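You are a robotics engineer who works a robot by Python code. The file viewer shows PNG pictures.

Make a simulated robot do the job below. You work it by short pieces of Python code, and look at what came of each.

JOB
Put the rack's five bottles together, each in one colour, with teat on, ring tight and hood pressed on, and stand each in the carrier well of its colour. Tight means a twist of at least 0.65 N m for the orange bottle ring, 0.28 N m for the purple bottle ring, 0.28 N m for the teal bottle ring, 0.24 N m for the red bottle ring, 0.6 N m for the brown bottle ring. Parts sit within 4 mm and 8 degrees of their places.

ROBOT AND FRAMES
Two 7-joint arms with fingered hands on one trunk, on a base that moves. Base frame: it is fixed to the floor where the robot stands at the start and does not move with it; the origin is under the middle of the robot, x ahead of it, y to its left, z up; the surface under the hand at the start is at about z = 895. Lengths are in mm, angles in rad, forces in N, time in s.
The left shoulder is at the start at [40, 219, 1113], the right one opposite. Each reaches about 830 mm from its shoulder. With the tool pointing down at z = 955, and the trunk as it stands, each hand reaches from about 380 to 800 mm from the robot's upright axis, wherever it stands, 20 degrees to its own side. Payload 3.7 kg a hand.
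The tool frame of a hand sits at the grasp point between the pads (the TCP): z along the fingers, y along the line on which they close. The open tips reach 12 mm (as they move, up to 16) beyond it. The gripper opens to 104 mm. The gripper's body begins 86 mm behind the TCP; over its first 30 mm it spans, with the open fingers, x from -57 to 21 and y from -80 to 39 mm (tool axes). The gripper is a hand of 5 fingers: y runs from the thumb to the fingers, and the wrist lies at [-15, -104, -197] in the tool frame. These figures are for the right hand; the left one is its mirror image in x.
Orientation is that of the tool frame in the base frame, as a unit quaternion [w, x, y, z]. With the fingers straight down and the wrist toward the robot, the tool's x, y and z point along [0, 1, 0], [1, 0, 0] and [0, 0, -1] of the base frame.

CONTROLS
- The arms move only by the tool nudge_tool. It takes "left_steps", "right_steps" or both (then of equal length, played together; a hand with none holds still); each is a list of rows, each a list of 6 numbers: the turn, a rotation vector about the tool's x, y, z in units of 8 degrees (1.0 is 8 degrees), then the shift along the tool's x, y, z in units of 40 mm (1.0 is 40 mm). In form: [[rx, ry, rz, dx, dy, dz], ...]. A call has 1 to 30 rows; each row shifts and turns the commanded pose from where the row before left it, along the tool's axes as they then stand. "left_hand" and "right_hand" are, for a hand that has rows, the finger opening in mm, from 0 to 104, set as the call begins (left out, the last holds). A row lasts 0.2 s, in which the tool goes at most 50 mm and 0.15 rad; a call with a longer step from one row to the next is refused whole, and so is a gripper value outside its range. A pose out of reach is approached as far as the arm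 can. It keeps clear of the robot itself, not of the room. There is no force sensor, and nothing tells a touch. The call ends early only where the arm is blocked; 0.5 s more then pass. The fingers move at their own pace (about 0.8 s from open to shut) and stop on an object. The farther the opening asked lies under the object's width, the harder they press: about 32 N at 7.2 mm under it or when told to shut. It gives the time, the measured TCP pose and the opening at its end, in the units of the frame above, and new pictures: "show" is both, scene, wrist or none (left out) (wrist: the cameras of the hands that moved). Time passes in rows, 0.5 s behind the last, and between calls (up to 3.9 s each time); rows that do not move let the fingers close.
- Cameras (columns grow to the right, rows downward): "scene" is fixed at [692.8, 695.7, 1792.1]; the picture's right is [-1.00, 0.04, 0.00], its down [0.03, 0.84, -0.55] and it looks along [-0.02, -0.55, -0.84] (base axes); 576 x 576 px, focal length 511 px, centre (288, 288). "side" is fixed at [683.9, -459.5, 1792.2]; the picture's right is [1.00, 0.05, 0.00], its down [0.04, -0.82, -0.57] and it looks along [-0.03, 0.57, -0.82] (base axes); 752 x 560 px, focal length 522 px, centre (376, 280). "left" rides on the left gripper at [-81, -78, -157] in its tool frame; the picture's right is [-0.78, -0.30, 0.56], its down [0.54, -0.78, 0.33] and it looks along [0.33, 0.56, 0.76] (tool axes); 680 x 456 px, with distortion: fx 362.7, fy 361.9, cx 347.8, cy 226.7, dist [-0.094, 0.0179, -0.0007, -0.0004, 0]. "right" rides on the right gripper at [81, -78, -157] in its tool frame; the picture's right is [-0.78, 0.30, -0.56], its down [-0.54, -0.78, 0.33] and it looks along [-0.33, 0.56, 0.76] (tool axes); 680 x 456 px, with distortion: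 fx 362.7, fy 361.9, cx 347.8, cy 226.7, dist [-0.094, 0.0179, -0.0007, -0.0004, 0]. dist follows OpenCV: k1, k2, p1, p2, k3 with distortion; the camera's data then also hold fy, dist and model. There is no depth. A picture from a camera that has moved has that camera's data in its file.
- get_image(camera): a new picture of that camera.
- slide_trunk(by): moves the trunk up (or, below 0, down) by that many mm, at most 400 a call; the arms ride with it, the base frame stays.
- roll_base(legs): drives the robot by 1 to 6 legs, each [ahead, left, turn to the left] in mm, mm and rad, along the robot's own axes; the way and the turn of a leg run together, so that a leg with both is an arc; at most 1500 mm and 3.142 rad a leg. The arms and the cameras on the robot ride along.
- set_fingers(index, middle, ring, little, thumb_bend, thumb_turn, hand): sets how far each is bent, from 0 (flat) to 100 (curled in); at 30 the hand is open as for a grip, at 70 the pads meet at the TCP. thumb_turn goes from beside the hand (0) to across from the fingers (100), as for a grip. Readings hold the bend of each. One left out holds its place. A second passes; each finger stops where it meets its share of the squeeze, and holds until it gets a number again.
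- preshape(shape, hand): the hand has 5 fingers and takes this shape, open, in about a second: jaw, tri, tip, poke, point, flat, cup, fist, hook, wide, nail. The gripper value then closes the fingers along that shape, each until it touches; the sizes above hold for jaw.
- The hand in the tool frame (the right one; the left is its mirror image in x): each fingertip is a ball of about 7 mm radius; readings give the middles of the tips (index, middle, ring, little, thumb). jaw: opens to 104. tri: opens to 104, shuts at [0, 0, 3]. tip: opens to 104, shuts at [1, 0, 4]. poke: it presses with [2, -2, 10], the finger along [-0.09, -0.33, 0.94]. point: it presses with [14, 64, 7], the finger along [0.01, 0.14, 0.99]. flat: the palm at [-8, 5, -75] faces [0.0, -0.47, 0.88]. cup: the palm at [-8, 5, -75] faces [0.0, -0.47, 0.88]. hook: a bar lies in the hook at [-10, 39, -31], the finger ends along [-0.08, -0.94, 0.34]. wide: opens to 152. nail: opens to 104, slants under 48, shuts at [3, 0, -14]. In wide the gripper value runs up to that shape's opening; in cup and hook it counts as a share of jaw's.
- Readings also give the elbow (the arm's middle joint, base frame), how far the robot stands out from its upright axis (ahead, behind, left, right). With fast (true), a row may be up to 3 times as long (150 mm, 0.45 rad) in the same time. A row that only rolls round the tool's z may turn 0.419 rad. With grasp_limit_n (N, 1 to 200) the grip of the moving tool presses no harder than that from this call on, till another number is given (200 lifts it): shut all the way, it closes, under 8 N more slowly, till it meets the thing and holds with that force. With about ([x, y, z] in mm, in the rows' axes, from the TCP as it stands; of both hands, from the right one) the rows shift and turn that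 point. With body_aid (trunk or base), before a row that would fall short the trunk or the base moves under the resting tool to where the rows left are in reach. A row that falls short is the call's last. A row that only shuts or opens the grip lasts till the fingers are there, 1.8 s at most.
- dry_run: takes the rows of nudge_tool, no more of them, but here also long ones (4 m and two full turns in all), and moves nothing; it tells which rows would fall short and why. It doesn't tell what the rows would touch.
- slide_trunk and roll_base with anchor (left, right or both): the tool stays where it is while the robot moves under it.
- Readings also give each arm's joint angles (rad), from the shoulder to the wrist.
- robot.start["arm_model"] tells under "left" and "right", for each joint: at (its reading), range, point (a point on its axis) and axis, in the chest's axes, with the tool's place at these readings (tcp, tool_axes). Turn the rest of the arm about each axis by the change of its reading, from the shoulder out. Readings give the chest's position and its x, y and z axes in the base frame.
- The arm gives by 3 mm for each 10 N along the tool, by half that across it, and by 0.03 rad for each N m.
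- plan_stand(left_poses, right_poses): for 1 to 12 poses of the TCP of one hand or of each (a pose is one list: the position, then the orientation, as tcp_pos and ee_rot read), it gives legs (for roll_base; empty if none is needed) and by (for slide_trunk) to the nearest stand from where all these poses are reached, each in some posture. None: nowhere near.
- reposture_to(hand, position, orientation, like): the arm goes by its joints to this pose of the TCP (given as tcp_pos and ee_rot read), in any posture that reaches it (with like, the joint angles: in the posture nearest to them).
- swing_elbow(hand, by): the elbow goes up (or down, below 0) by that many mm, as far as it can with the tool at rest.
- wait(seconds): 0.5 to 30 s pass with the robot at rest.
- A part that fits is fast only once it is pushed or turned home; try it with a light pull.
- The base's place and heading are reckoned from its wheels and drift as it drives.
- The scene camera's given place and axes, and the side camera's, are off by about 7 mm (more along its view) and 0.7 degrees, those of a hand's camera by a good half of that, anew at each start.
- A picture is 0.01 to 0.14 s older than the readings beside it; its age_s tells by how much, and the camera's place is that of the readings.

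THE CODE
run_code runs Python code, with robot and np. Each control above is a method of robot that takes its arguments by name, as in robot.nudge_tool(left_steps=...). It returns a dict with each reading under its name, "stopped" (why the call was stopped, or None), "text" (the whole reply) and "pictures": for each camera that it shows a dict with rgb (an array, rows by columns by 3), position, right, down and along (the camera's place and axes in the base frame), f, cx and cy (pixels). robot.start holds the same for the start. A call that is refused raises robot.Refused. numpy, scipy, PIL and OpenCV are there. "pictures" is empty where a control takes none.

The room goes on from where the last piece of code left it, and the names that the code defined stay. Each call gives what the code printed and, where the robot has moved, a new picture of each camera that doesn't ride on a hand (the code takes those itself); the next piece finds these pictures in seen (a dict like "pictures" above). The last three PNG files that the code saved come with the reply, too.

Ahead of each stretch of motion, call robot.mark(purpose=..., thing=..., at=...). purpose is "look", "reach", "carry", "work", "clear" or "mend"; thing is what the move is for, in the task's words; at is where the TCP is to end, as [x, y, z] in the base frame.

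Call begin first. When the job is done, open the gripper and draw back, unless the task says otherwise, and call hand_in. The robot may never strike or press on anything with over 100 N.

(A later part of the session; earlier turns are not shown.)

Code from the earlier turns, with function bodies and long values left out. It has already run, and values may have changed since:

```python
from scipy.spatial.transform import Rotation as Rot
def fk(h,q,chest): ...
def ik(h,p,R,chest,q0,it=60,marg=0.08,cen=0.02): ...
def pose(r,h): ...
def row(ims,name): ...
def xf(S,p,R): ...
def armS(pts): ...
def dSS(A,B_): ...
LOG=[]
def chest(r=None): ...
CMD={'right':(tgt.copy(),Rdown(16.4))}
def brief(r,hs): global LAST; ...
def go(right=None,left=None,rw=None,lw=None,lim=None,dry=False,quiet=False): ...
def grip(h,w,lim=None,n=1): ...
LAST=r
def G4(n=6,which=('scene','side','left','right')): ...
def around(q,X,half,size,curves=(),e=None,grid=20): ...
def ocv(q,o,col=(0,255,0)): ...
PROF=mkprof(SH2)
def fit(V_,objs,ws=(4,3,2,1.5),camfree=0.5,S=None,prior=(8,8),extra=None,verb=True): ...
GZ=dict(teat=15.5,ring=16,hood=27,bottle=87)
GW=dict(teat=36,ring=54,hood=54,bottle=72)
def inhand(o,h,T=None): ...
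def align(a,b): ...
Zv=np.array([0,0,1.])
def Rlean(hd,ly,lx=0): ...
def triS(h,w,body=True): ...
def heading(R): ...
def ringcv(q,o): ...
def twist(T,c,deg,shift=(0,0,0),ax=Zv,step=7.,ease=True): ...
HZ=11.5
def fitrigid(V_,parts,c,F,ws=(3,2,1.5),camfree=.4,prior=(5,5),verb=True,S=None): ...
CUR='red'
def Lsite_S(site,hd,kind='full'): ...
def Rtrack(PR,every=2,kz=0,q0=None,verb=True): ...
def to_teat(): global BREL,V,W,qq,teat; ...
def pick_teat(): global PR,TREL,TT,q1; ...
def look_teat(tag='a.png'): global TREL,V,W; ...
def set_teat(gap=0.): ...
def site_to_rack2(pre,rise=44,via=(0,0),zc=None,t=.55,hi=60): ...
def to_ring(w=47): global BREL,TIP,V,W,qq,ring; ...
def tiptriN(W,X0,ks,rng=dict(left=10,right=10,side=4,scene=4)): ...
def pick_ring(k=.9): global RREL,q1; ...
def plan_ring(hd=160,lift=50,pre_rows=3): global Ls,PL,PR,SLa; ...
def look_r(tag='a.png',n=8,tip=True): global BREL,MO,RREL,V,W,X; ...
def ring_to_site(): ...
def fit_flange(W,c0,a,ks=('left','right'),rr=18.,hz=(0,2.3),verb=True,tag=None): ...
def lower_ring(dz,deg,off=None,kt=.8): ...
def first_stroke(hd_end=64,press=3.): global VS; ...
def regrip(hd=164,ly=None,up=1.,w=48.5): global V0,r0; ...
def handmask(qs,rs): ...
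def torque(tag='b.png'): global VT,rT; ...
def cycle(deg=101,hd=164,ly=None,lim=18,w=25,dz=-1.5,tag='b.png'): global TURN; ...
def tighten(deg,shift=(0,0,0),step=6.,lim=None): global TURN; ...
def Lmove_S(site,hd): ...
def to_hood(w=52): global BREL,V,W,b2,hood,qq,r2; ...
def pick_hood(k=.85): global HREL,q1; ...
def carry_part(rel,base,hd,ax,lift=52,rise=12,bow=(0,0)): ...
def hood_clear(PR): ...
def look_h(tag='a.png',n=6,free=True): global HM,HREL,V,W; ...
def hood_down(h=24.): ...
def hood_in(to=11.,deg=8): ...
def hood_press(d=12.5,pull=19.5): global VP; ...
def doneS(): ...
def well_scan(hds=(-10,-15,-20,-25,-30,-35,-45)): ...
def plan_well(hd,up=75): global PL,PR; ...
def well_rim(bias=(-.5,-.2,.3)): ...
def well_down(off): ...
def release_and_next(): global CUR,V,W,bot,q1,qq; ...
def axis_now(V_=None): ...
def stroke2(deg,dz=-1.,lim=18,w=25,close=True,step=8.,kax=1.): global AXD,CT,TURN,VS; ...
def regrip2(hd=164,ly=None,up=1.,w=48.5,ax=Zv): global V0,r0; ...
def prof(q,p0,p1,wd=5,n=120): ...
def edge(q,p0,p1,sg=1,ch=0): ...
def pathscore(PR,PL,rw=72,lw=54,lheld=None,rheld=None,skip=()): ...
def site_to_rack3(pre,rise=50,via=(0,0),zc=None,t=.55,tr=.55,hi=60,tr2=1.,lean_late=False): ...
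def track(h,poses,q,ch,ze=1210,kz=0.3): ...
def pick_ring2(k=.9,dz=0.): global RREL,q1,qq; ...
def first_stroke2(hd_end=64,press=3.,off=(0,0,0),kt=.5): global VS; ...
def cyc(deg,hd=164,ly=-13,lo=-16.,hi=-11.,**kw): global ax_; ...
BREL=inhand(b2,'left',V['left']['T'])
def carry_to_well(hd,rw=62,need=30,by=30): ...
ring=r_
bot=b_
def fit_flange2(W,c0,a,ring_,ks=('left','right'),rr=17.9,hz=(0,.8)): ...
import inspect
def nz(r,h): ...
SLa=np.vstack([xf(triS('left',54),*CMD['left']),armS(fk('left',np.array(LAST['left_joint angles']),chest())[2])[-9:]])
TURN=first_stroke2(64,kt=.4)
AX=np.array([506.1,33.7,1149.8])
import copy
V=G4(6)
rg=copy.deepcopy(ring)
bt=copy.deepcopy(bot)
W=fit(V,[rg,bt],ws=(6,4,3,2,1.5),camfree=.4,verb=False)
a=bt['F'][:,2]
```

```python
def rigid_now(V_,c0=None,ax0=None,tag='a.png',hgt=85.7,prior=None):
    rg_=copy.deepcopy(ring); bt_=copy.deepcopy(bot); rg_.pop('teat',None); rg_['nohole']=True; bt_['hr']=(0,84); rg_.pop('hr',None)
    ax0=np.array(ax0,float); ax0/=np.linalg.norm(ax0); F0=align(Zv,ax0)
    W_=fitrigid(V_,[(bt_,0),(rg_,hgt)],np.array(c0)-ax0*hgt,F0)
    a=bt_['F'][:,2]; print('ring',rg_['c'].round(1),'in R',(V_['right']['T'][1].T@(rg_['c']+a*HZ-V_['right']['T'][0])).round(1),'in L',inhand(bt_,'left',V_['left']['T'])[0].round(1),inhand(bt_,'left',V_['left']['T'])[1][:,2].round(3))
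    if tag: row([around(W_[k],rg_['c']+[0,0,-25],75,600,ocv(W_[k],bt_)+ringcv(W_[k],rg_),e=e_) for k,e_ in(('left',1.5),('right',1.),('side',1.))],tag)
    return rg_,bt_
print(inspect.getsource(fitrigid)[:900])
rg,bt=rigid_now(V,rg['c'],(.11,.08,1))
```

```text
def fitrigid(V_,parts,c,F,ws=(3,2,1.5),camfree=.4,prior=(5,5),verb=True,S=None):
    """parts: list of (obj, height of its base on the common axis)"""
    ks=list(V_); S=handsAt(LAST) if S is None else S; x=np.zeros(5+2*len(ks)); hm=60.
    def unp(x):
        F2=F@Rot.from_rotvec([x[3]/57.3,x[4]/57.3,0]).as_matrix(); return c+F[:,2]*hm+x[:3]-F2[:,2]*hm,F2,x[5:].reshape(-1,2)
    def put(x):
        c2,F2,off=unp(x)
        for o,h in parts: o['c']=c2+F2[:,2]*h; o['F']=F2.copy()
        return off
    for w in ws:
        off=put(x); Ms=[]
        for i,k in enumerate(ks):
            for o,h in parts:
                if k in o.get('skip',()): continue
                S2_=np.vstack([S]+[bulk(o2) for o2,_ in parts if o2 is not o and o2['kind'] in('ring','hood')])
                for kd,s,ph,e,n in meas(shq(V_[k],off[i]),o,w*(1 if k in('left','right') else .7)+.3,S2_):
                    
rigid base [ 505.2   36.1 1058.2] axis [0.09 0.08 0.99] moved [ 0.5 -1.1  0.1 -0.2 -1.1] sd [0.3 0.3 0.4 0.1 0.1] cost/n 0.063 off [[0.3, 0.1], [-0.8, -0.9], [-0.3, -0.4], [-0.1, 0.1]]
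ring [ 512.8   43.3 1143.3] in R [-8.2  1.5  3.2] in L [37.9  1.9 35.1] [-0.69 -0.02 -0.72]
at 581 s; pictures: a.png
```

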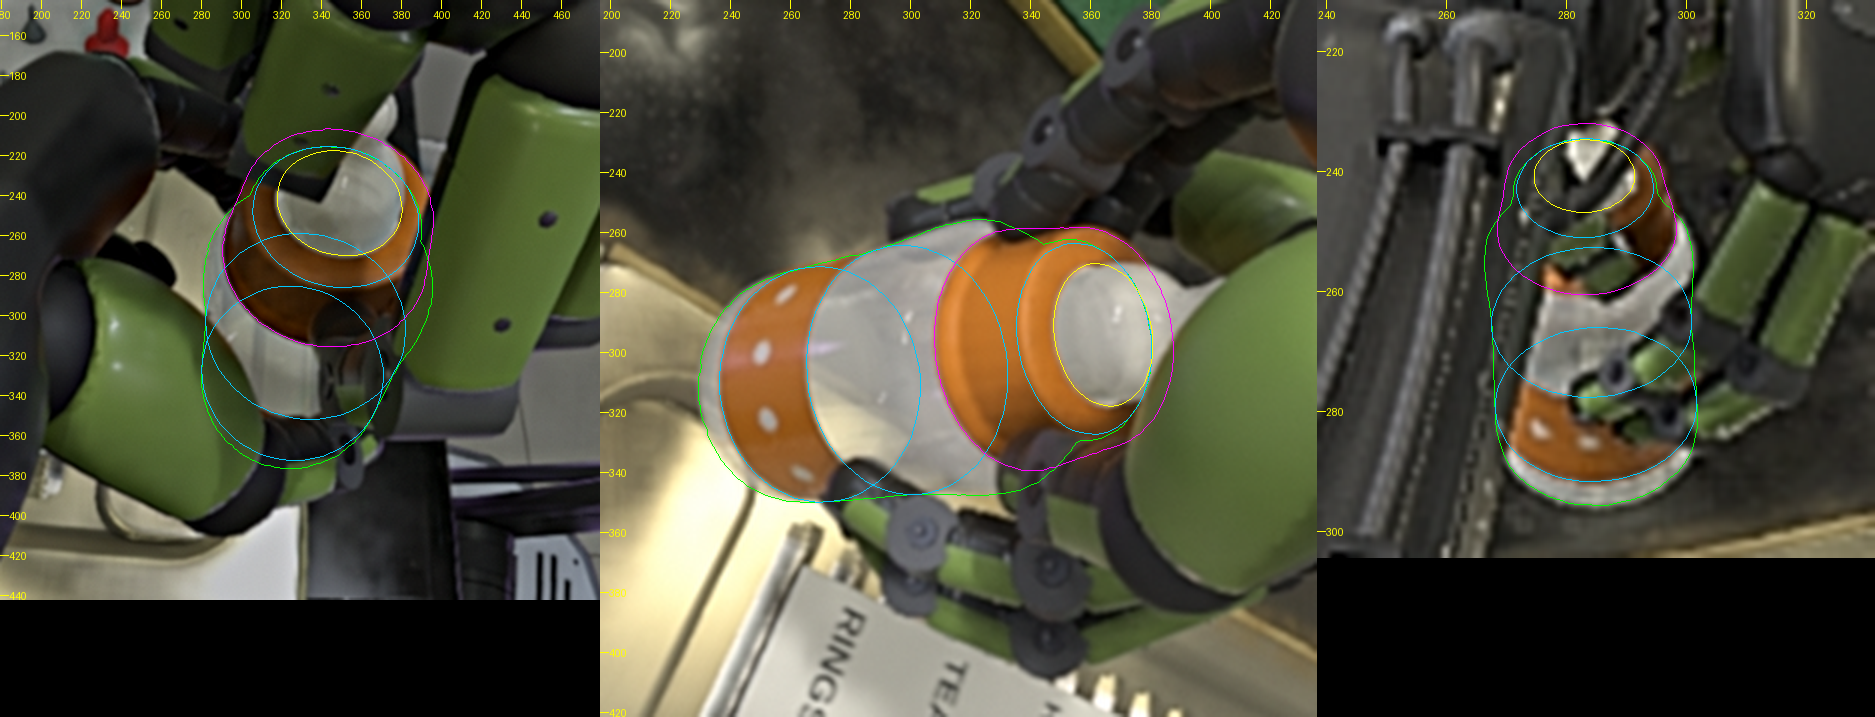

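```python
def qR(q): return Rot.from_quat([q[1],q[2],q[3],q[0]]).as_matrix()
last=None
for i,r in enumerate(LOG):
    if 'right_fingertips' not in r or r is last: continue
    last=r; ft=r['right_fingertips']
    if r['right_tcp_pos'][2]>1140 and r['right_tcp_pos'][2]<1175 and abs(r['right_tcp_pos'][0]-507)<15 and ft[4][0]<-2 and r['right_grip_width']<40:
        RL=qR(r['left_ee_rot']); e=Rot.from_matrix(RL@CMD['left'][1].T).as_rotvec()*1e3
        print(round(r['t'],1),'hd',round(heading(qR(r['right_ee_rot']))),'w',r['right_grip_width'],ft[0],ft[1],ft[4],'Lrot',e.round(0),'Ltips',r['left_fingertips'][0],r['left_fingertips'][1],r['left_fingertips'][4])
```

```text
234.2 hd 99 w 33.1 [9.2, 24.0, 4.2] [-8.5, 25.4, 3.9] [-5.9, -25.1, 1.9] Lrot [ 10.  -7. -10.] Ltips [-9.3, 30.2, 4.6] [9.3, 31.5, 4.8] [3.0, -30.5, 1.6]
235.0 hd 93 w 33.1 [9.1, 24.9, 4.7] [-8.9, 24.5, 4.4] [-3.2, -25.9, 3.2] Lrot [ 10.  -8. -13.] Ltips [-9.3, 30.2, 4.6] [8.5, 31.4, 5.0] [1.7, -30.5, 1.4]
347.3 hd 104 w 31.6 [9.0, 25.1, 4.3] [-9.6, 25.3, 4.2] [-2.8, -24.6, 2.9] Lrot [23. -6.  2.] Ltips [-7.5, 29.6, 4.0] [8.5, 30.4, 3.4] [1.6, -31.7, 2.6]
348.5 hd 89 w 30.3 [8.6, 23.8, 3.8] [-9.6, 25.3, 4.2] [-4.3, -24.5, 3.6] Lrot [22. -4. -2.] Ltips [-9.9, 30.4, 4.2] [7.6, 31.9, 4.3] [2.2, -31.2, 2.5]
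349.4 hd 83 w 29.1 [8.6, 23.8, 3.8] [-9.6, 25.3, 4.2] [-3.1, -24.6, 3.2] Lrot [21. -4. -9.] Ltips [-9.9, 30.4, 4.2] [7.9, 30.9, 3.9] [1.0, -31.9, 3.5]
458.7 hd 107 w 31.7 [10.1, 23.8, 3.7] [-9.0, 25.6, 3.8] [-3.7, -25.5, 2.6] Lrot [-16.  20.  -6.] Ltips [-8.7, 30.6, 3.8] [8.6, 31.3, 3.4] [1.9, -30.5, 2.2]
460.0 hd 92 w 29.1 [10.1, 23.8, 3.7] [-8.1, 26.4, 4.5] [-3.5, -24.5, 3.0] Lrot [-13.  22. -15.] Ltips [-8.7, 30.6, 3.8] [8.6, 30.1, 4.0] [2.1, -29.7, 1.4]
574.4 hd 106 w 29.3 [9.4, 22.8, 3.6] [-9.9, 25.4, 4.8] [-2.9, -23.5, 1.8] Lrot [-0. -2. -4.] Ltips [-9.6, 29.2, 3.8] [7.9, 31.2, 3.9] [-0.3, -31.3, 2.9]
575.9 hd 82 w 26.5 [9.7, 20.5, 3.1] [-7.5, 26.1, 4.9] [-7.7, -24.7, 2.0] Lrot [ -4.   1. -19.] Ltips [-9.6, 30.0, 4.0] [8.8, 31.2, 4.7] [1.7, -30.1, 1.5]
581.4 hd 107 w 26.7 [9.9, 19.0, 2.8] [-6.2, 26.7, 3.7] [-9.5, -23.9, 2.0] Lrot [ -4.  -6. -20.] Ltips [-8.5, 28.7, 4.4] [8.2, 32.2, 4.9] [3.5, -29.6, 1.3]
at 581 s; pictures: none, as the robot has not moved
```

```python
last=None
for i,r in enumerate(LOG):
    if 'right_fingertips' not in r or r is last: continue
    last=r; ft=r['right_fingertips']
    if 60<r['t']<240 and 1120<r['right_tcp_pos'][2]<1185 and r['right_grip_width']<40:
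        RL=qR(r['left_ee_rot']); e=Rot.from_matrix(RL@CMD['left'][1].T).as_rotvec()*1e3
        print(round(r['t'],1),np.round(r['right_tcp_pos']),'hd',round(heading(qR(r['right_ee_rot']))),'w',r['right_grip_width'],ft[0],ft[1],ft[4],'Lrot',e.round(0),'Lth',r['left_fingertips'][4],r['left_grip_width'])
```

```text
63.3 [ 525.   36. 1156.] hd 150 w 33.5 [9.3, 25.6, 3.8] [-8.9, 25.0, 4.4] [0.3, -24.5, 3.6] Lrot [-6. -2. -1.] Lth [-1.5, -31.2, 2.4] 41.8
65.1 [ 524.   36. 1144.] hd 150 w 33.9 [9.3, 25.6, 3.8] [-7.9, 25.4, 3.0] [0.8, -25.2, 3.2] Lrot [-6. -2. -1.] Lth [2.9, -31.2, 3.1] 41.4
66.0 [ 526.   34. 1149.] hd 150 w 33.6 [9.3, 25.6, 3.8] [-7.8, 23.3, 4.1] [0.8, -25.2, 3.2] Lrot [-8. -0. -0.] Lth [-1.2, -30.9, 2.5] 41.4
67.2 [ 524.   37. 1148.] hd 150 w 33.6 [9.3, 25.6, 3.8] [-7.8, 23.3, 4.1] [0.8, -25.2, 3.2] Lrot [-6. -2. -1.] Lth [-2.2, -31.6, 4.0] 41.4
68.5 [ 524.   36. 1145.] hd 150 w 34.4 [9.6, 25.0, 1.7] [-9.1, 25.6, 4.4] [-0.3, -24.6, 3.4] Lrot [-5.  0. -2.] Lth [-1.0, -30.6, 3.2] 41.5
69.8 [ 526.   33. 1143.] hd 126 w 34.4 [8.8, 26.6, 4.2] [-9.1, 25.6, 4.4] [-0.3, -24.6, 3.4] Lrot [-5.  0. -2.] Lth [-1.0, -30.6, 3.2] 41.5
71.1 [ 526.   34. 1136.] hd 126 w 34.4 [8.8, 26.6, 4.2] [-9.1, 25.6, 4.4] [-0.3, -24.6, 3.4] Lrot [-6. -2. -1.] Lth [-0.3, -31.1, 2.3] 41.3
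72.3 [ 526.   36. 1134.] hd 126 w 34.5 [8.8, 26.6, 4.2] [-9.1, 25.6, 4.4] [-0.3, -24.6, 3.4] Lrot [-5.  1. -2.] Lth [0.8, -30.8, 2.7] 41.3
74.3 [ 527.   33. 1134.] hd 78 w 34.5 [8.9, 24.7, 4.2] [-9.1, 25.6, 4.4] [-0.3, -24.6, 3.4] Lrot [-4.  0. -5.] Lth [-0.8, -31.4, 2.9] 41.7
78.5 [ 524.   35. 1135.] hd 156 w 35.6 [8.8, 24.3, 4.1] [-9.2, 25.0, 4.4] [-0.2, -24.4, 3.5] Lrot [-8. -3. -2.] Lth [-0.8, -32.1, 3.4] 41.6
81.4 [ 525.   34. 1135.] hd 70 w 34.6 [8.4, 24.1, 3.9] [-9.2, 25.0, 4.4] [-0.2, -24.4, 3.5] Lrot [-4.  0. -5.] Lth [-0.9, -30.7, 3.3] 42.3
85.8 [ 523.   35. 1136.] hd 156 w 35.1 [8.4, 24.0, 2.4] [-9.1, 24.7, 4.8] [-0.3, -25.8, 3.3] Lrot [-9. -3. -4.] Lth [-0.2, -31.7, 3.0] 41.8
88.6 [ 522.   36. 1135.] hd 70 w 34.6 [9.0, 24.0, 3.5] [-7.9, 25.5, 3.7] [0.8, -24.0, 2.4] Lrot [-5. -0. -4.] Lth [-0.2, -31.7, 3.0] 42.1
93.0 [ 524.   36. 1135.] hd 156 w 36.1 [9.0, 24.2, 4.1] [-9.5, 24.7, 2.9] [0.4, -26.1, 3.0] Lrot [-8. -3. -2.] Lth [-1.0, -31.3, 3.1] 42.1
95.8 [ 523.   36. 1132.] hd 70 w 34.5 [9.0, 24.2, 4.1] [-9.5, 24.3, 4.5] [-1.0, -26.4, 3.0] Lrot [-4.  0. -5.] Lth [-1.0, -31.3, 3.1] 42.1
100.1 [ 525.   36. 1133.] hd 156 w 34.5 [9.9, 24.2, 4.2] [-8.7, 24.9, 3.7] [0.1, -26.0, 3.3] Lrot [-7. -1. -3.] Lth [0.4, -32.1, 3.2] 42.1
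102.8 [ 523.   38. 1132.] hd 70 w 33.6 [10.1, 24.8, 3.9] [-8.4, 23.8, 3.5] [1.1, -26.1, 3.3] Lrot [-5. -0. -4.] Lth [0.4, -32.1, 3.2] 42.0
107.2 [ 524.   38. 1132.] hd 156 w 36.5 [8.6, 24.4, 3.7] [-9.5, 25.3, 3.4] [-0.2, -25.8, 2.8] Lrot [-10.  -2.  -4.] Lth [0.4, -32.1, 3.2] 41.9
110.0 [ 522.   38. 1130.] hd 71 w 33.0 [9.1, 21.2, 3.6] [-6.8, 26.5, 4.5] [-6.4, -23.9, 1.8] Lrot [ -5.   4. -24.] Lth [1.8, -29.6, 2.3] 42.1
115.5 [ 528.   40. 1131.] hd 125 w 30.6 [7.7, 23.5, 3.8] [-9.8, 23.5, 4.0] [1.0, -26.5, 2.8] Lrot [-7.  0. -1.] Lth [-1.1, -32.5, 3.1] 41.2
117.0 [ 522.   36. 1130.] hd 101 w 26.2 [10.3, 21.2, 4.0] [-7.2, 25.0, 4.6] [-9.2, -24.5, 2.2] Lrot [ -3.   2. -13.] Lth [1.3, -30.9, 3.1] 41.4
118.3 [ 524.   36. 1131.] hd 89 w 25.7 [8.7, 20.8, 4.2] [-8.7, 25.0, 3.6] [-9.2, -24.5, 2.2] Lrot [ -3.  -0. -28.] Lth [2.2, -29.0, 2.1] 42.3
133.6 [ 532.   38. 1159.] hd 95 w 32.1 [9.1, 24.6, 4.9] [-9.1, 24.4, 4.5] [-0.5, -26.0, 3.5] Lrot [-5.  1. -2.] Lth [0.1, -31.1, 3.6] 41.5
134.9 [ 534.   38. 1155.] hd 85 w 32.0 [9.1, 24.6, 4.9] [-9.1, 24.4, 4.5] [-0.9, -25.8, 3.4] Lrot [-5.  1. -2.] Lth [0.1, -31.1, 3.6] 41.5
136.2 [ 533.   40. 1151.] hd 85 w 32.2 [9.1, 24.6, 4.9] [-9.1, 24.4, 4.5] [-0.9, -25.8, 3.4] Lrot [-1. -1. -6.] Lth [2.5, -31.6, 2.6] 41.5
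137.5 [ 534.   41. 1146.] hd 85 w 31.7 [9.1, 24.6, 4.9] [-9.1, 24.4, 4.5] [0.0, -26.0, 1.8] Lrot [-1. -1. -6.] Lth [3.6, -31.4, 3.0] 40.5
139.0 [ 534.   40. 1157.] hd 85 w 31.1 [9.1, 24.6, 4.9] [-9.1, 24.4, 4.5] [-0.2, -26.1, 2.7] Lrot [-7. -2. -3.] Lth [2.1, -30.8, 3.3] 41.7
181.7 [ 531.  106. 1158.] hd 99 w 17.0 [8.1, 12.4, 3.5] [-8.4, 12.8, 3.8] [-1.0, -17.3, 3.2] Lrot [-23.  18. 431.] Lth [0.5, -30.7, 2.9] 41.9
182.9 [ 527.  104. 1149.] hd 100 w 17.1 [8.1, 12.4, 3.5] [-8.4, 12.8, 3.8] [-1.0, -17.3, 3.2] Lrot [-22.  13. 431.] Lth [0.5, -30.7, 2.9] 41.9
184.0 [ 529.  104. 1147.] hd 100 w 16.1 [7.3, 13.3, 3.6] [-9.0, 14.8, 4.2] [-0.5, -16.5, 1.8] Lrot [-22.  13. 431.] Lth [0.5, -30.7, 2.9] 41.8
197.3 [ 508.   38. 1180.] hd 166 w 33.8 [9.4, 26.4, 4.2] [-8.9, 24.0, 2.9] [0.4, -23.9, 3.1] Lrot [  9. -11.   0.] Lth [0.5, -30.7, 2.9] 41.9
198.5 [ 505.   38. 1172.] hd 158 w 33.8 [9.4, 26.4, 4.2] [-8.9, 24.0, 2.9] [0.4, -23.9, 3.1] Lrot [  9. -11.   0.] Lth [0.5, -30.7, 2.9] 41.9
202.2 [ 504.   39. 1162.] hd 66 w 33.1 [8.8, 25.0, 4.3] [-8.9, 24.0, 2.9] [0.9, -23.7, 3.5] Lrot [  8. -11.  -2.] Lth [-1.1, -31.5, 2.9] 41.9
207.3 [ 504.   39. 1160.] hd 164 w 35.0 [8.8, 24.5, 4.0] [-8.7, 24.7, 4.0] [0.1, -26.2, 3.3] Lrot [  6. -12.  -3.] Lth [1.2, -31.2, 2.9] 41.6
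210.6 [ 505.   40. 1160.] hd 63 w 34.4 [9.4, 25.2, 3.8] [-8.7, 24.7, 4.0] [-0.9, -25.4, 3.4] Lrot [ 7. -7. -2.] Lth [-1.0, -31.6, 3.8] 41.6
215.6 [ 504.   40. 1161.] hd 164 w 36.0 [9.3, 24.9, 3.8] [-8.9, 25.6, 3.2] [-0.1, -24.8, 2.5] Lrot [  6. -10.  -1.] Lth [0.3, -32.3, 3.2] 41.9
218.9 [ 504.   41. 1160.] hd 62 w 35.3 [9.3, 24.9, 3.8] [-8.9, 25.6, 3.2] [-0.1, -24.8, 2.5] Lrot [  8. -11.  -2.] Lth [-0.6, -30.9, 2.7] 41.8
224.2 [ 507.   38. 1156.] hd 163 w 36.8 [9.4, 25.0, 4.9] [-8.0, 24.9, 3.6] [0.1, -25.8, 2.9] Lrot [  9. -13.  -2.] Lth [-0.9, -31.4, 3.4] 41.9
227.5 [ 506.   41. 1155.] hd 63 w 35.1 [9.6, 24.9, 1.8] [-8.0, 24.9, 3.6] [0.1, -25.8, 2.9] Lrot [ 7. -7. -2.] Lth [-1.1, -30.2, 2.8] 41.8
231.9 [ 507.   42. 1156.] hd 158 w 34.3 [8.6, 25.1, 4.1] [-10.1, 23.9, 4.1] [-0.9, -25.6, 3.3] Lrot [  7. -10.  -4.] Lth [0.4, -31.2, 3.2] 42.1
234.2 [ 507.   42. 1155.] hd 99 w 33.1 [9.2, 24.0, 4.2] [-8.5, 25.4, 3.9] [-5.9, -25.1, 1.9] Lrot [ 10.  -7. -10.] Lth [3.0, -30.5, 1.6] 41.5
235.0 [ 507.   42. 1156.] hd 93 w 33.1 [9.1, 24.9, 4.7] [-8.9, 24.5, 4.4] [-3.2, -25.9, 3.2] Lrot [ 10.  -8. -13.] Lth [1.7, -30.5, 1.4] 41.5
at 581 s; pictures: none, as the robot has not moved
```

```python
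T=CMD['right']; CT=np.array([-7.5,1.3,3.2]); AXD=np.array([.07,.06,1.]); AXD/=np.linalg.norm(AXD); c=T[0]+T[1]@CT
PR=twist(T,c,-12,(-1.4,-1.2,0.2),ax=AXD,step=4.)
cl=[round(dSS(xf(triS('right',42),*T_),SLa)) for T_ in PR]; r_=Rtrack(PR,verb=False); print(cl,np.round(r_[:3],2)); assert min(cl)>=3 and r_[2]<.5
robot.mark(purpose='work',thing=CUR+' bottle ring',at=PR[-1][0].tolist())
go(right=PR,lim=200); brief(LAST,['left']); TURN+=12; torque(); print(LAST['right_fingertips'],LAST['left_fingertips'])
V=G4(6); rg,bt=rigid_now(V,rg['c']+[-1,-1,0],(.08,.07,1))
```

```text
[13, 12, 11, 10] [0.1  0.66 0.  ]
t582.7 R tcp [505.1, 42.0, 1161.1] err [-0.2  5.3  0.2] mrad [ 3. -2.  3.] w 16.7 q [ 2.    0.27 -1.62  1.77  1.96 -0.94 -0.08] el [ 494. -350. 1359.] z1228.7 
t582.7 L tcp [507.8, 38.3, 1107.0] err [ 1.  -0.8  1.6] mrad [ 6.  6. -1.] w 41.4 q [ 1.33  0.92 -1.27  1.73  2.38 -1.23 -0.05] el [ 340.  383. 1187.] z1228.7 
left n 197 inl 118 rot mrad [ 6.1  9.2 -0.7] shift [ 0.4 -1.3 -1.1]
   TWIST ~ 0.02 N m; R wrist 3 L wrist -1 thumb x -0.2
[[7.9, 15.7, 3.7], [-7.9, 22.3, 6.1], [-25.0, -6.8, -55.8], [-36.2, -8.9, -61.0], [-0.2, -16.9, 3.3]] [[-9.4, 29.5, 4.5], [9.9, 31.7, 4.8], [24.9, -4.2, -65.3], [36.9, -6.3, -70.8], [-2.4, -27.6, 3.8]]
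rigid base [ 502.8   35.3 1057.4] axis [0.12 0.07 0.99] moved [ 0.3 -0.7 -0.9 -0.3  2.4] sd [0.3 0.4 0.7 0.4 0.5] cost/n 0.154 off [[-0.1, -0.0], [0.4, -0.4], [0.2, 0.1], [-0.1, 0.1]]
ring [ 513.2   41.7 1142.2] in R [-9.3 -0.5  7.6] in L [35.   0.4 35.3] [-0.68 -0.01 -0.73]
at 583 s; pictures: scene, side, b.png, a.png
```

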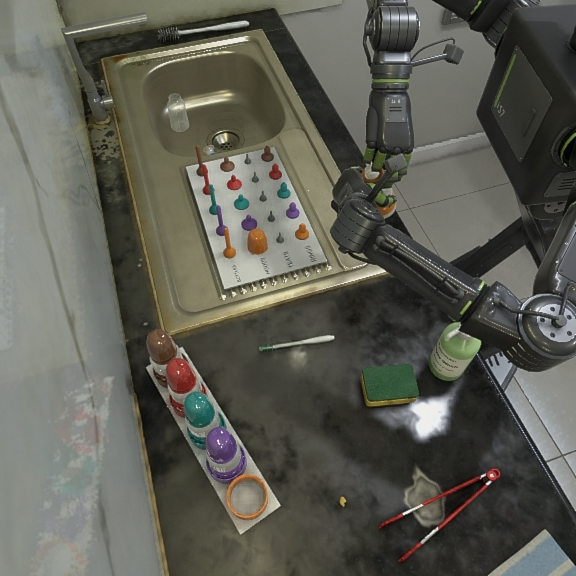

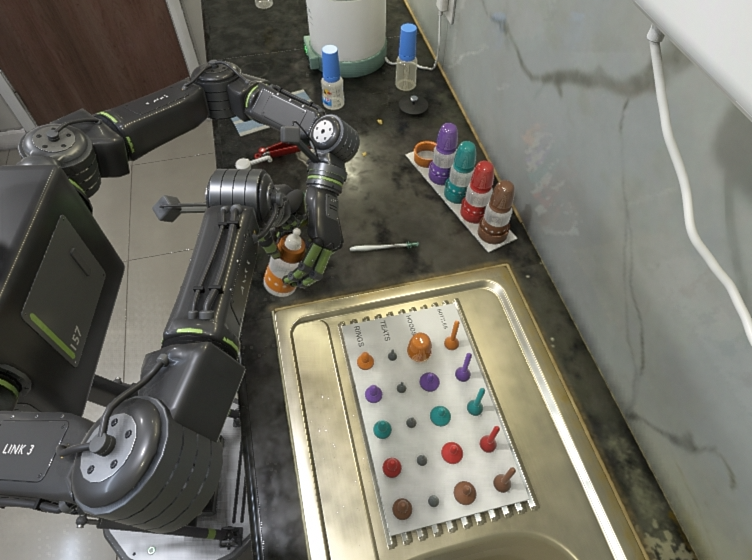

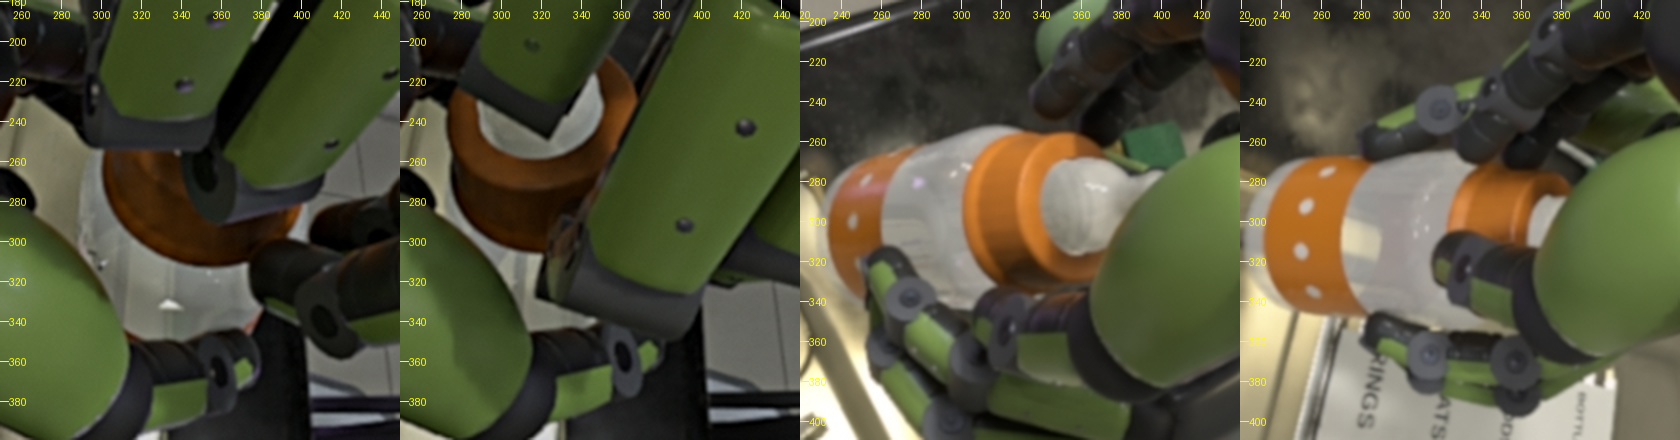

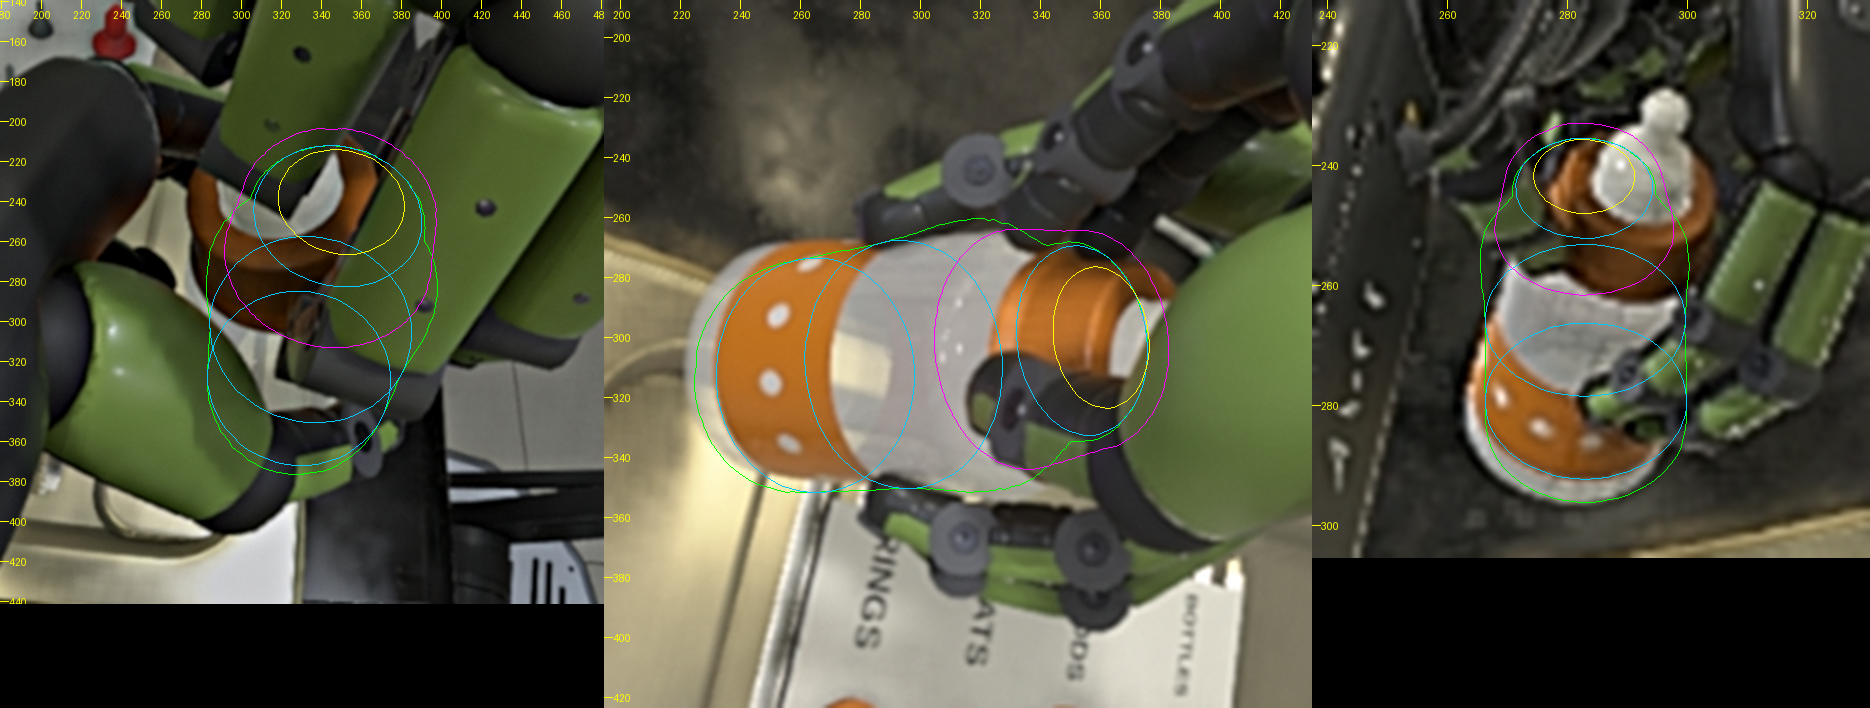

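```python
rg,bt=rigid_now(V,(523,43,1142),(.33,.1,1),tag=None)
rg,bt=rigid_now(V,rg['c'],bt['F'][:,2])
print(PROF['bottle'] if 'bottle' in PROF else PROF.keys()); print(LAST['left_bend'],LAST['right_bend'])
```

```text
rigid base [ 495.3   35.3 1059.8] axis [0.31 0.09 0.95] moved [-0.8 -0.1 -1.2  0.5  0.1] sd [0.3 0.3 0.4 0.1 0.1] cost/n 0.07 off [[0.2, 0.1], [-0.5, -1.4], [-0.5, 0.1], [-0.6, 0.7]]
ring [ 522.2   42.6 1140.8] in R [-20.4  -0.2  10.4] in L [29.4 -4.1 38.6] [-0.55  0.09 -0.83]
rigid base [ 495.3   35.3 1059.8] axis [0.31 0.09 0.95] moved [-0. -0. -0. -0. -0.] sd [0.3 0.3 0.4 0.1 0.1] cost/n 0.069 off [[0.2, 0.1], [-0.5, -1.4], [-0.5, 0.1], [-0.6, 0.7]]
ring [ 522.2   42.6 1140.8] in R [-20.4  -0.2  10.4] in L [29.4 -4.1 38.6] [-0.55  0.09 -0.83]
[[ 26.28   0.  ]
 [ 27.59   2.  ]
 [ 28.02   6.  ]
 [ 27.91  12.  ]
 [ 27.44  28.  ]
 [ 26.78  44.  ]
 [ 26.85  58.  ]
 [ 27.4   70.  ]
 [ 27.1   75.5 ]
 [ 24.25  80.5 ]
 [ 18.4   85.5 ]
 [ 18.4   99.8 ]
 [ 17.4  101.3 ]]
[52.0, 51.0, 100.0, 100.0, 55.0, 100.0] [63.0, 56.0, 95.0, 96.0, 63.0, 100.0]
at 583 s; pictures: a.png
```

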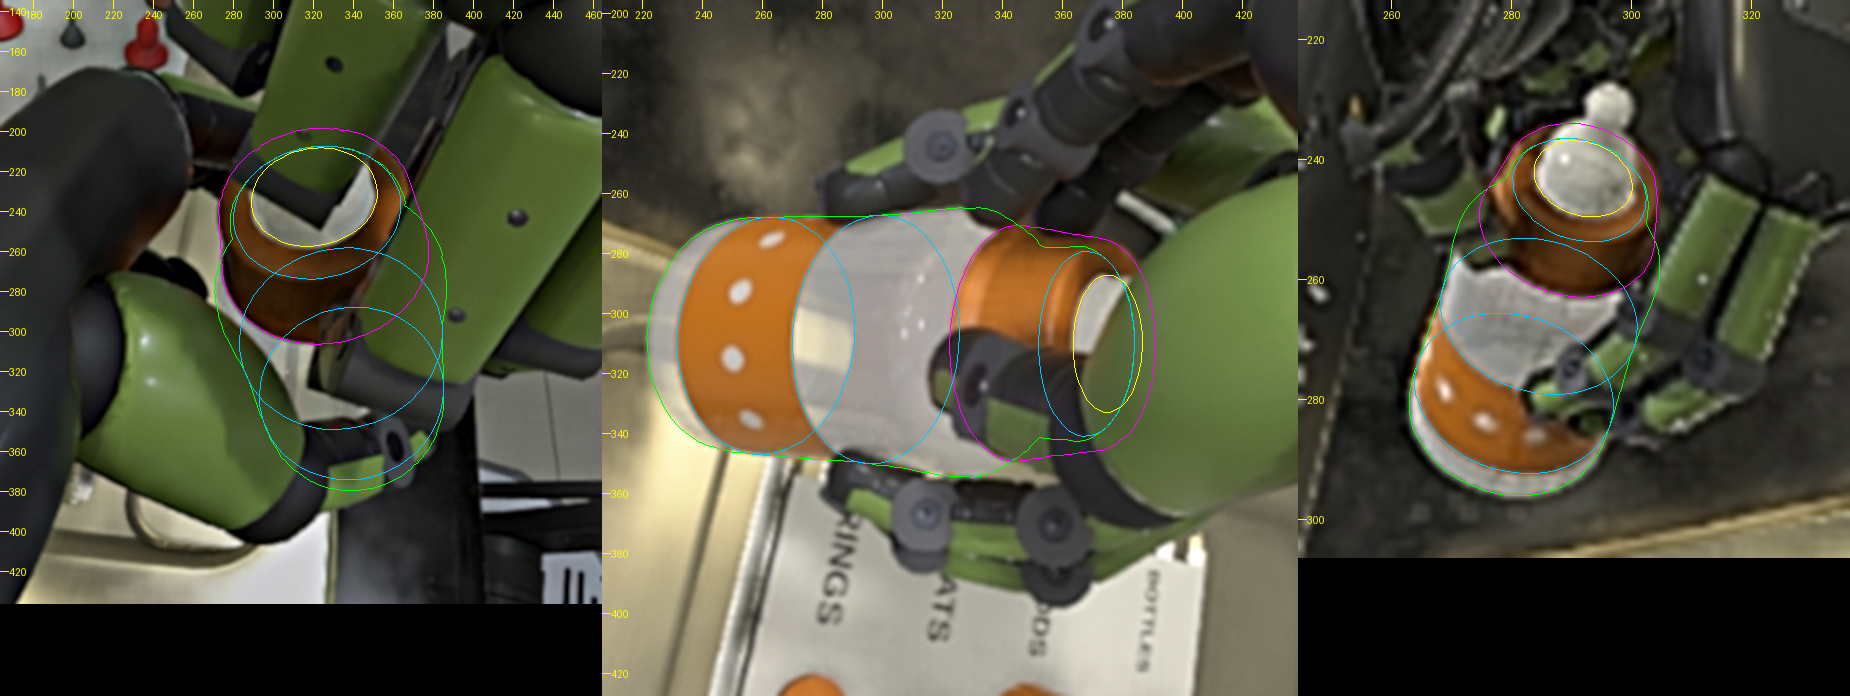

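```python
SLa=np.vstack([xf(triS('left',47),*pose(LAST,'left')),armS(fk('left',np.array(LAST['left_joint angles']),chest())[2])[-9:]])
cl=[round(dSS(xf(triS('right',w),*pose(LAST,'right')),SLa),1) for w in (30,48,56,64)]; print(cl); assert cl[2]>4
robot.mark(purpose='mend',thing='orange bottle ring',at=CMD['right'][0].tolist())
grip('right',54); brief(LAST,['left']); print(LAST['left_fingertips'])
V=G4(6); rg,bt=rigid_now(V,rg['c']+[-1,0,0],bt['F'][:,2],tag=None); rg,bt=rigid_now(V,rg['c'],bt['F'][:,2])
```

```text
[np.float64(9.1), np.float64(5.1), np.float64(2.7), np.float64(0.1)]
Traceback (most recent call last):
  File "code301", line 2, in <module>
    cl=[round(dSS(xf(triS('right',w),*pose(LAST,'right')),SLa),1) for w in (30,48,56,64)]; print(cl); assert cl[2]>4
                                                                                                             ^^^^^^^
AssertionError
at 583 s; pictures: none, as the robot has not moved
```

```python
robot.mark(purpose='mend',thing='orange bottle ring',at=CMD['right'][0].tolist())
grip('right',49); brief(LAST,['left']); print(LAST['left_fingertips'])
V=G4(6); rg,bt=rigid_now(V,rg['c']+[-1,0,0],bt['F'][:,2],tag=None); rg,bt=rigid_now(V,rg['c'],bt['F'][:,2])
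```

```text
t583.8 R tcp [506.1, 39.3, 1158.2] err [ 0.8  2.6 -2.7] mrad [-2. -8. -8.] w 50.2 q [ 2.01  0.27 -1.63  1.77  1.95 -0.94 -0.07] el [ 493. -348. 1359.] z1228.7 
   tips [7.3, 32.0, 4.0] [-9.5, 32.7, 2.7] [-0.1, -31.3, 2.6] [51.0, 51.0, 95.0, 96.0, 52.0, 100.0]
t583.8 L tcp [506.1, 39.2, 1107.6] err [-0.7  0.1  2.2] mrad [-0.  4. -0.] w 41.5 q [ 1.33  0.93 -1.27  1.74  2.38 -1.23 -0.06] el [ 336.  383. 1187.] z1228.7 
[[-9.1, 28.5, 3.9], [9.0, 31.9, 4.5], [24.9, -4.2, -65.3], [36.9, -6.3, -70.8], [2.4, -30.1, 3.0]]
rigid base [ 495.7   33.8 1058.4] axis [0.28 0.15 0.95] moved [-0.5  2.2 -1.3 -3.5 -1.9] sd [0.3 0.3 0.4 0.1 0.1] cost/n 0.057 off [[0.3, -0.1], [-1.0, -0.8], [-0.5, -0.2], [-0.4, 0.5]]
ring [ 519.9   46.4 1139.6] in R [-17.4   7.1   9.2] in L [31.4 -1.3 39.6] [-0.54  0.03 -0.84]
rigid base [ 495.7   33.9 1058.4] axis [0.28 0.15 0.95] moved [ 0.  0. -0.  0.  0.] sd [0.3 0.3 0.4 0.1 0.1] cost/n 0.056 off [[0.3, -0.1], [-1.0, -0.8], [-0.5, -0.1], [-0.4, 0.5]]
ring [ 519.9   46.4 1139.6] in R [-17.4   7.1   9.2] in L [31.4 -1.3 39.6] [-0.54  0.03 -0.84]
at 584 s; pictures: scene, side, a.png
```

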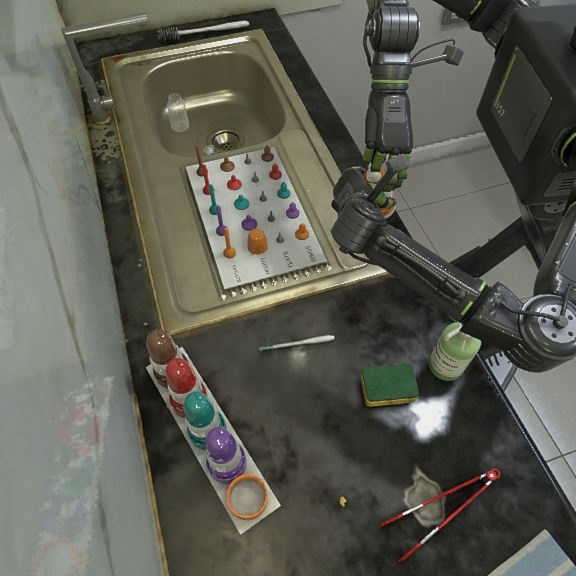

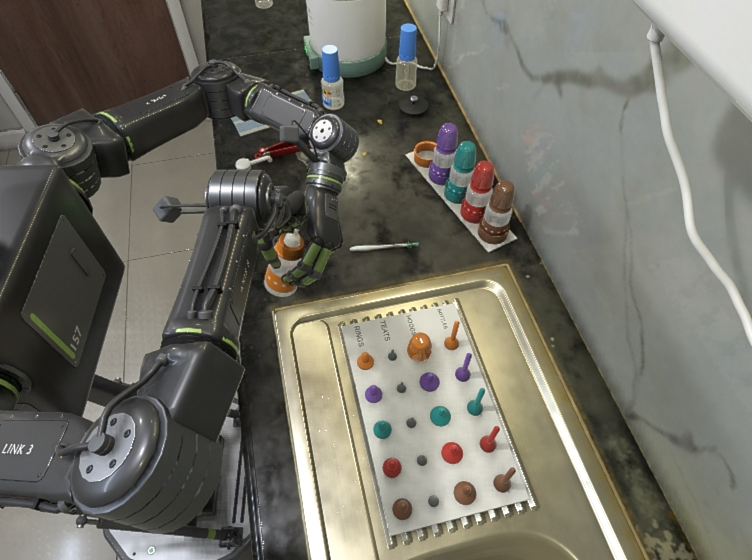

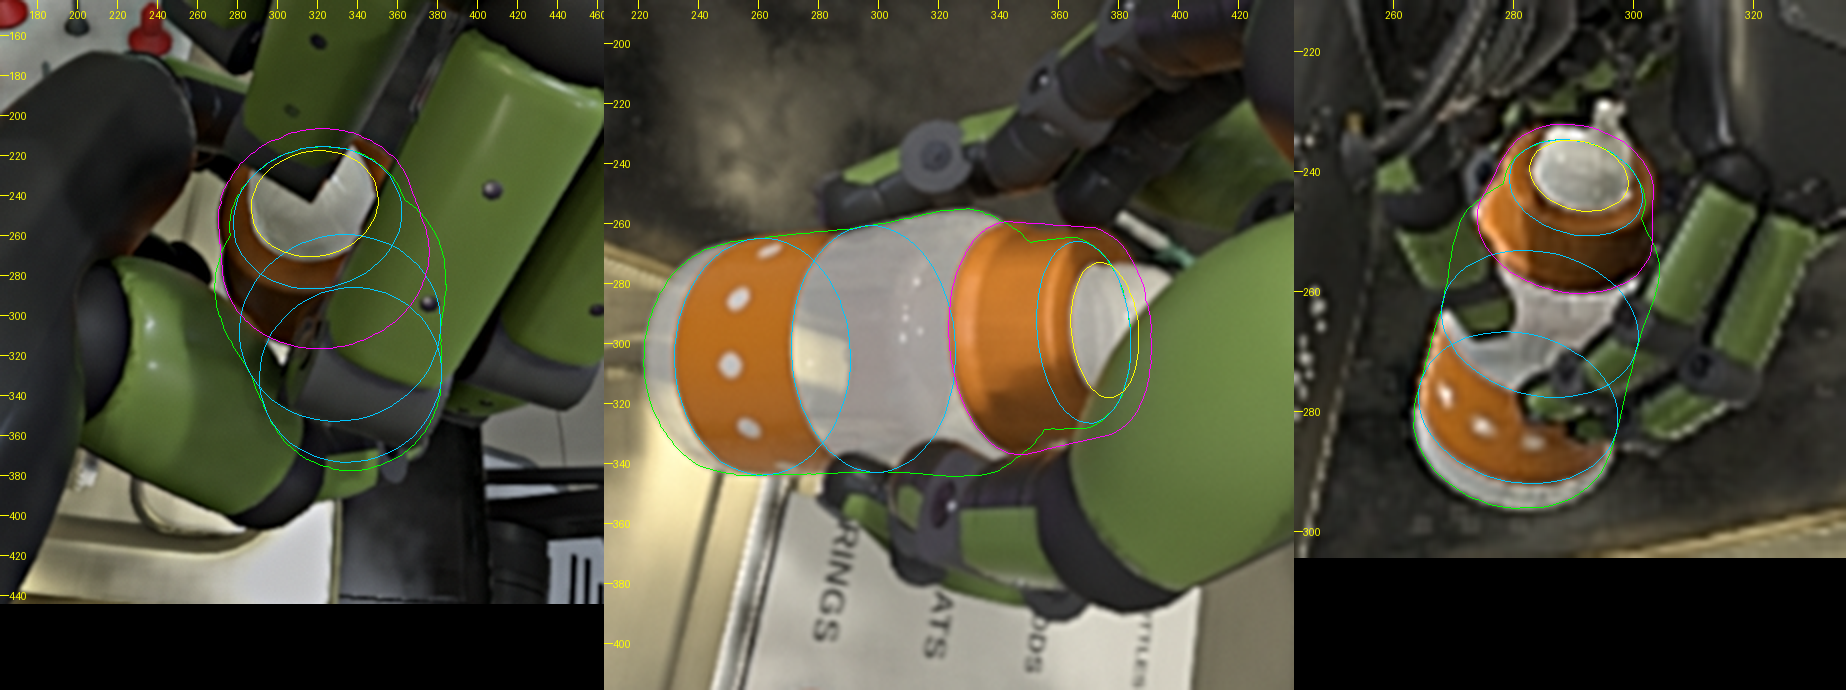

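```python
a=bt['F'][:,2]; cr=rg['c']+a*10.5
pL,RL=pose(LAST,'left'); armL=armS(fk('left',np.array(LAST['left_joint angles']),chest())[2])[-9:]
def SLw(w): return np.vstack([xf(triS('left',w),pL,RL),armL])
def bottleS(c,a):
    return np.array([[*(c+a*h),r] for h,r in ((20,28),(40,27),(58,27),(62,27))])
def teatS(c,a): return np.array([[*(c+a*108),14.5],[*(c+a*122),8],[*(c+a*134),6.5]])
def revd(S,c,a,prof):
    d=S[:,:3]-c; h=d@a; r=np.linalg.norm(d-np.outer(h,a),axis=1)
    P_=np.vstack([np.linspace(prof[i],prof[i+1],12) for i in range(len(prof)-1)])
    D=np.hypot(r[:,None]-P_[:,0],h[:,None]-P_[:,1]).min(1); ins=(h>prof[0,1])&(h<prof[-1,1])&(r<np.interp(h,prof[:,1],prof[:,0]))
    return (np.where(ins,-D,D)-S[:,3])
BP_=PROF['bottle'][:11]
for hd in (95,105,115,125,135,145):
    for ly in (-4,0,4,8):
        R=Rlean(hd,ly); p=cr-R@[.3,.1,3.6]; S=xf(triS('right',52),p,R); S2=xf(triS('right',40),p,R)
        q,e,_,_=ik('right',p,R,chest(),np.array(LAST['right_joint angles']),marg=.1)
        print(hd,ly,'axis in R',(R.T@a).round(2),'L47 open',round(dSS(S,SLw(47)),1),'L62 shut',round(dSS(S2,SLw(62)),1),'teat',round(dSS(S,teatS(bt['c'],a)),1),'shoulder',revd(S2,bt['c'],a,BP_).min().round(1),'e',round(e,1))
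```

```text
95 -4 axis in R [-0.36  0.12 -0.93] L47 open -11.0 L62 shut -9.0 teat -1.2 shoulder 3.7 e 0.1
95 0 axis in R [-0.29  0.12 -0.95] L47 open -12.0 L62 shut -9.8 teat 1.0 shoulder 3.7 e 0.1
95 4 axis in R [-0.23  0.12 -0.97] L47 open -13.1 L62 shut -10.6 teat 3.4 shoulder 3.7 e 0.1
95 8 axis in R [-0.16  0.12 -0.98] L47 open -14.0 L62 shut -11.4 teat 5.9 shoulder 3.7 e 0.1
105 -4 axis in R [-0.38  0.07 -0.92] L47 open -8.5 L62 shut -6.1 teat -1.7 shoulder 4.9 e 0.1
105 0 axis in R [-0.31  0.07 -0.95] L47 open -9.4 L62 shut -7.0 teat 0.4 shoulder 4.9 e 0.1
105 4 axis in R [-0.24  0.07 -0.97] L47 open -10.2 L62 shut -8.0 teat 2.6 shoulder 4.9 e 0.1
105 8 axis in R [-0.17  0.07 -0.98] L47 open -11.0 L62 shut -9.0 teat 5.1 shoulder 4.9 e 0.0
115 -4 axis in R [-0.38  0.01 -0.92] L47 open -5.0 L62 shut -2.0 teat -2.3 shoulder 4.1 e 0.1
115 0 axis in R [-0.32  0.01 -0.95] L47 open -5.6 L62 shut -2.9 teat -0.2 shoulder 4.5 e 0.0
115 4 axis in R [-0.25  0.01 -0.97] L47 open -6.3 L62 shut -4.7 teat 2.1 shoulder 5.0 e 0.1
115 8 axis in R [-0.18  0.01 -0.98] L47 open -7.7 L62 shut -7.7 teat 4.6 shoulder 5.4 e 0.0
125 -4 axis in R [-0.38 -0.04 -0.92] L47 open -6.6 L62 shut -2.6 teat -2.2 shoulder 2.9 e 0.0
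125 0 axis in R [-0.31 -0.04 -0.95] L47 open -6.6 L62 shut -2.6 teat -0.1 shoulder 3.3 e 0.0
125 4 axis in R [-0.25 -0.04 -0.97] L47 open -6.6 L62 shut -6.6 teat 2.2 shoulder 3.8 e 0.0
125 8 axis in R [-0.18 -0.04 -0.98] L47 open -10.6 L62 shut -10.6 teat 4.7 shoulder 4.3 e 0.0
135 -4 axis in R [-0.37 -0.1  -0.92] L47 open -11.0 L62 shut -5.1 teat -1.5 shoulder 1.7 e 0.0
135 0 axis in R [-0.3  -0.1  -0.95] L47 open -11.0 L62 shut -5.2 teat 0.5 shoulder 2.2 e 0.0
135 4 axis in R [-0.24 -0.1  -0.97] L47 open -11.0 L62 shut -5.3 teat 2.7 shoulder 2.7 e 0.0
135 8 axis in R [-0.17 -0.1  -0.98] L47 open -11.1 L62 shut -9.1 teat 5.1 shoulder 3.2 e 0.0
145 -4 axis in R [-0.35 -0.15 -0.93] L47 open -11.9 L62 shut -8.7 teat -1.1 shoulder 0.6 e 0.0
145 0 axis in R [-0.28 -0.15 -0.95] L47 open -12.2 L62 shut -9.1 teat 1.0 shoulder 1.1 e 0.0
145 4 axis in R [-0.21 -0.15 -0.97] L47 open -12.5 L62 shut -9.5 teat 3.2 shoulder 1.6 e 0.0
145 8 axis in R [-0.15 -0.15 -0.98] L47 open -12.8 L62 shut -9.8 teat 5.6 shoulder 2.1 e 0.0
at 584 s; pictures: none, as the robot has not moved
```

```python
print(PROF['teat'].round(1)); print(GZ,GW)
res=[]
for hz in (12,14,16):
  for xo in (0,-3,-6):
    for hd in (105,110,115,120,125,130):
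      for ly in (-8,-4,0,4):
        R=Rlean(hd,ly); p=rg['c']+a*hz-R@[xo,.1,3.6]; S=xf(triS('right',45),p,R)
        res.append((round(dSS(S,SLw(47)),1),round(dSS(S,teatS(bt['c'],a)),1),hz,xo,hd,ly))
for hz in (12,14,16):
  for xo in (0,-3,-6):
    print(sorted([r for r in res if r[2]==hz and r[3]==xo and r[1]>1.5],reverse=True)[:3])
print('teat')
for hz in (27,31,35):
    res=[]
    for hd in (95,105,115,125,135):
      for ly in (-12,-8,-4,0,4):
        R=Rlean(hd,ly); p=rg['c']+a*hz-R@[0,.1,3.6]; S=xf(triS('right',36),p,R)
        res.append((round(dSS(S,SLw(47)),1),round(dSS(S,teatS(bt['c'],a)[2:]),1),hz,hd,ly))
    print(sorted(res,reverse=True)[:8])
```

```text
[[18.   0. ]
 [18.   2.3]
 [12.2  2.4]
 [12.3  8. ]
 [11.8 13. ]
 [10.2 18. ]
 [ 7.2 22. ]
 [ 4.7 25. ]
 [ 4.4 27.5]
 [ 5.1 31. ]
 [ 5.3 33.5]
 [ 4.4 36.5]
 [ 2.2 38.3]]
{'teat': 15.5, 'ring': 16, 'hood': 27, 'bottle': 87} {'teat': 36, 'ring': 54, 'hood': 54, 'bottle': 72}
[(np.float64(-3.6), np.float64(2.5), 12, 0, 115, 4), (np.float64(-4.8), np.float64(2.5), 12, 0, 120, 4), (np.float64(-5.3), np.float64(2.6), 12, 0, 125, 4)]
[]
[]
[(np.float64(-2.5), np.float64(1.7), 14, 0, 120, 0), (np.float64(-2.6), np.float64(1.7), 14, 0, 115, 0), (np.float64(-3.1), np.float64(3.5), 14, 0, 120, 4)]
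[]
[]
[(np.float64(-1.7), np.float64(1.7), 16, 0, 115, -4), (np.float64(-2.0), np.float64(4.7), 16, 0, 120, 4), (np.float64(-2.0), np.float64(3.1), 16, 0, 120, 0)]
[(np.float64(-0.4), np.float64(2.1), 16, -3, 115, 4), (np.float64(-0.6), np.float64(2.0), 16, -3, 120, 4), (np.float64(-1.6), np.float64(2.1), 16, -3, 125, 4)]
[]
teat
[(np.float64(4.3), np.float64(10.9), 27, 115, -12), (np.float64(3.8), np.float64(11.2), 27, 115, -8), (np.float64(3.4), np.float64(11.6), 27, 115, -4), (np.float64(2.7), np.float64(12.2), 27, 115, 0), (np.float64(2.0), np.float64(12.9), 27, 115, 4), (np.float64(1.5), np.float64(10.9), 27, 105, -12), (np.float64(1.0), np.float64(13.0), 27, 125, 4), (np.float64(1.0), np.float64(12.2), 27, 125, 0)]
[(np.float64(5.2), np.float64(14.8), 31, 115, -12), (np.float64(4.7), np.float64(15.1), 31, 115, -8), (np.float64(4.2), np.float64(15.4), 31, 115, -4), (np.float64(3.7), np.float64(15.8), 31, 115, 0), (np.float64(3.2), np.float64(16.2), 31, 115, 4), (np.float64(3.1), np.float64(14.0), 31, 105, -12), (np.float64(3.0), np.float64(15.6), 31, 125, 4), (np.float64(3.0), np.float64(15.6), 31, 125, 0)]
[(np.float64(6.3), np.float64(13.3), 35, 115, -12), (np.float64(5.9), np.float64(13.6), 35, 115, -8), (np.float64(5.5), np.float64(13.8), 35, 115, -4), (np.float64(5.0), np.float64(14.1), 35, 115, 0), (np.float64(4.5), np.float64(14.4), 35, 115, 4), (np.float64(4.1), np.float64(13.7), 35, 125, 4), (np.float64(4.1), np.float64(13.7), 35, 125, 0), (np.float64(4.1), np.float64(13.7), 35, 125, -4)]
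at 584 s; pictures: none, as the robot has not moved
```

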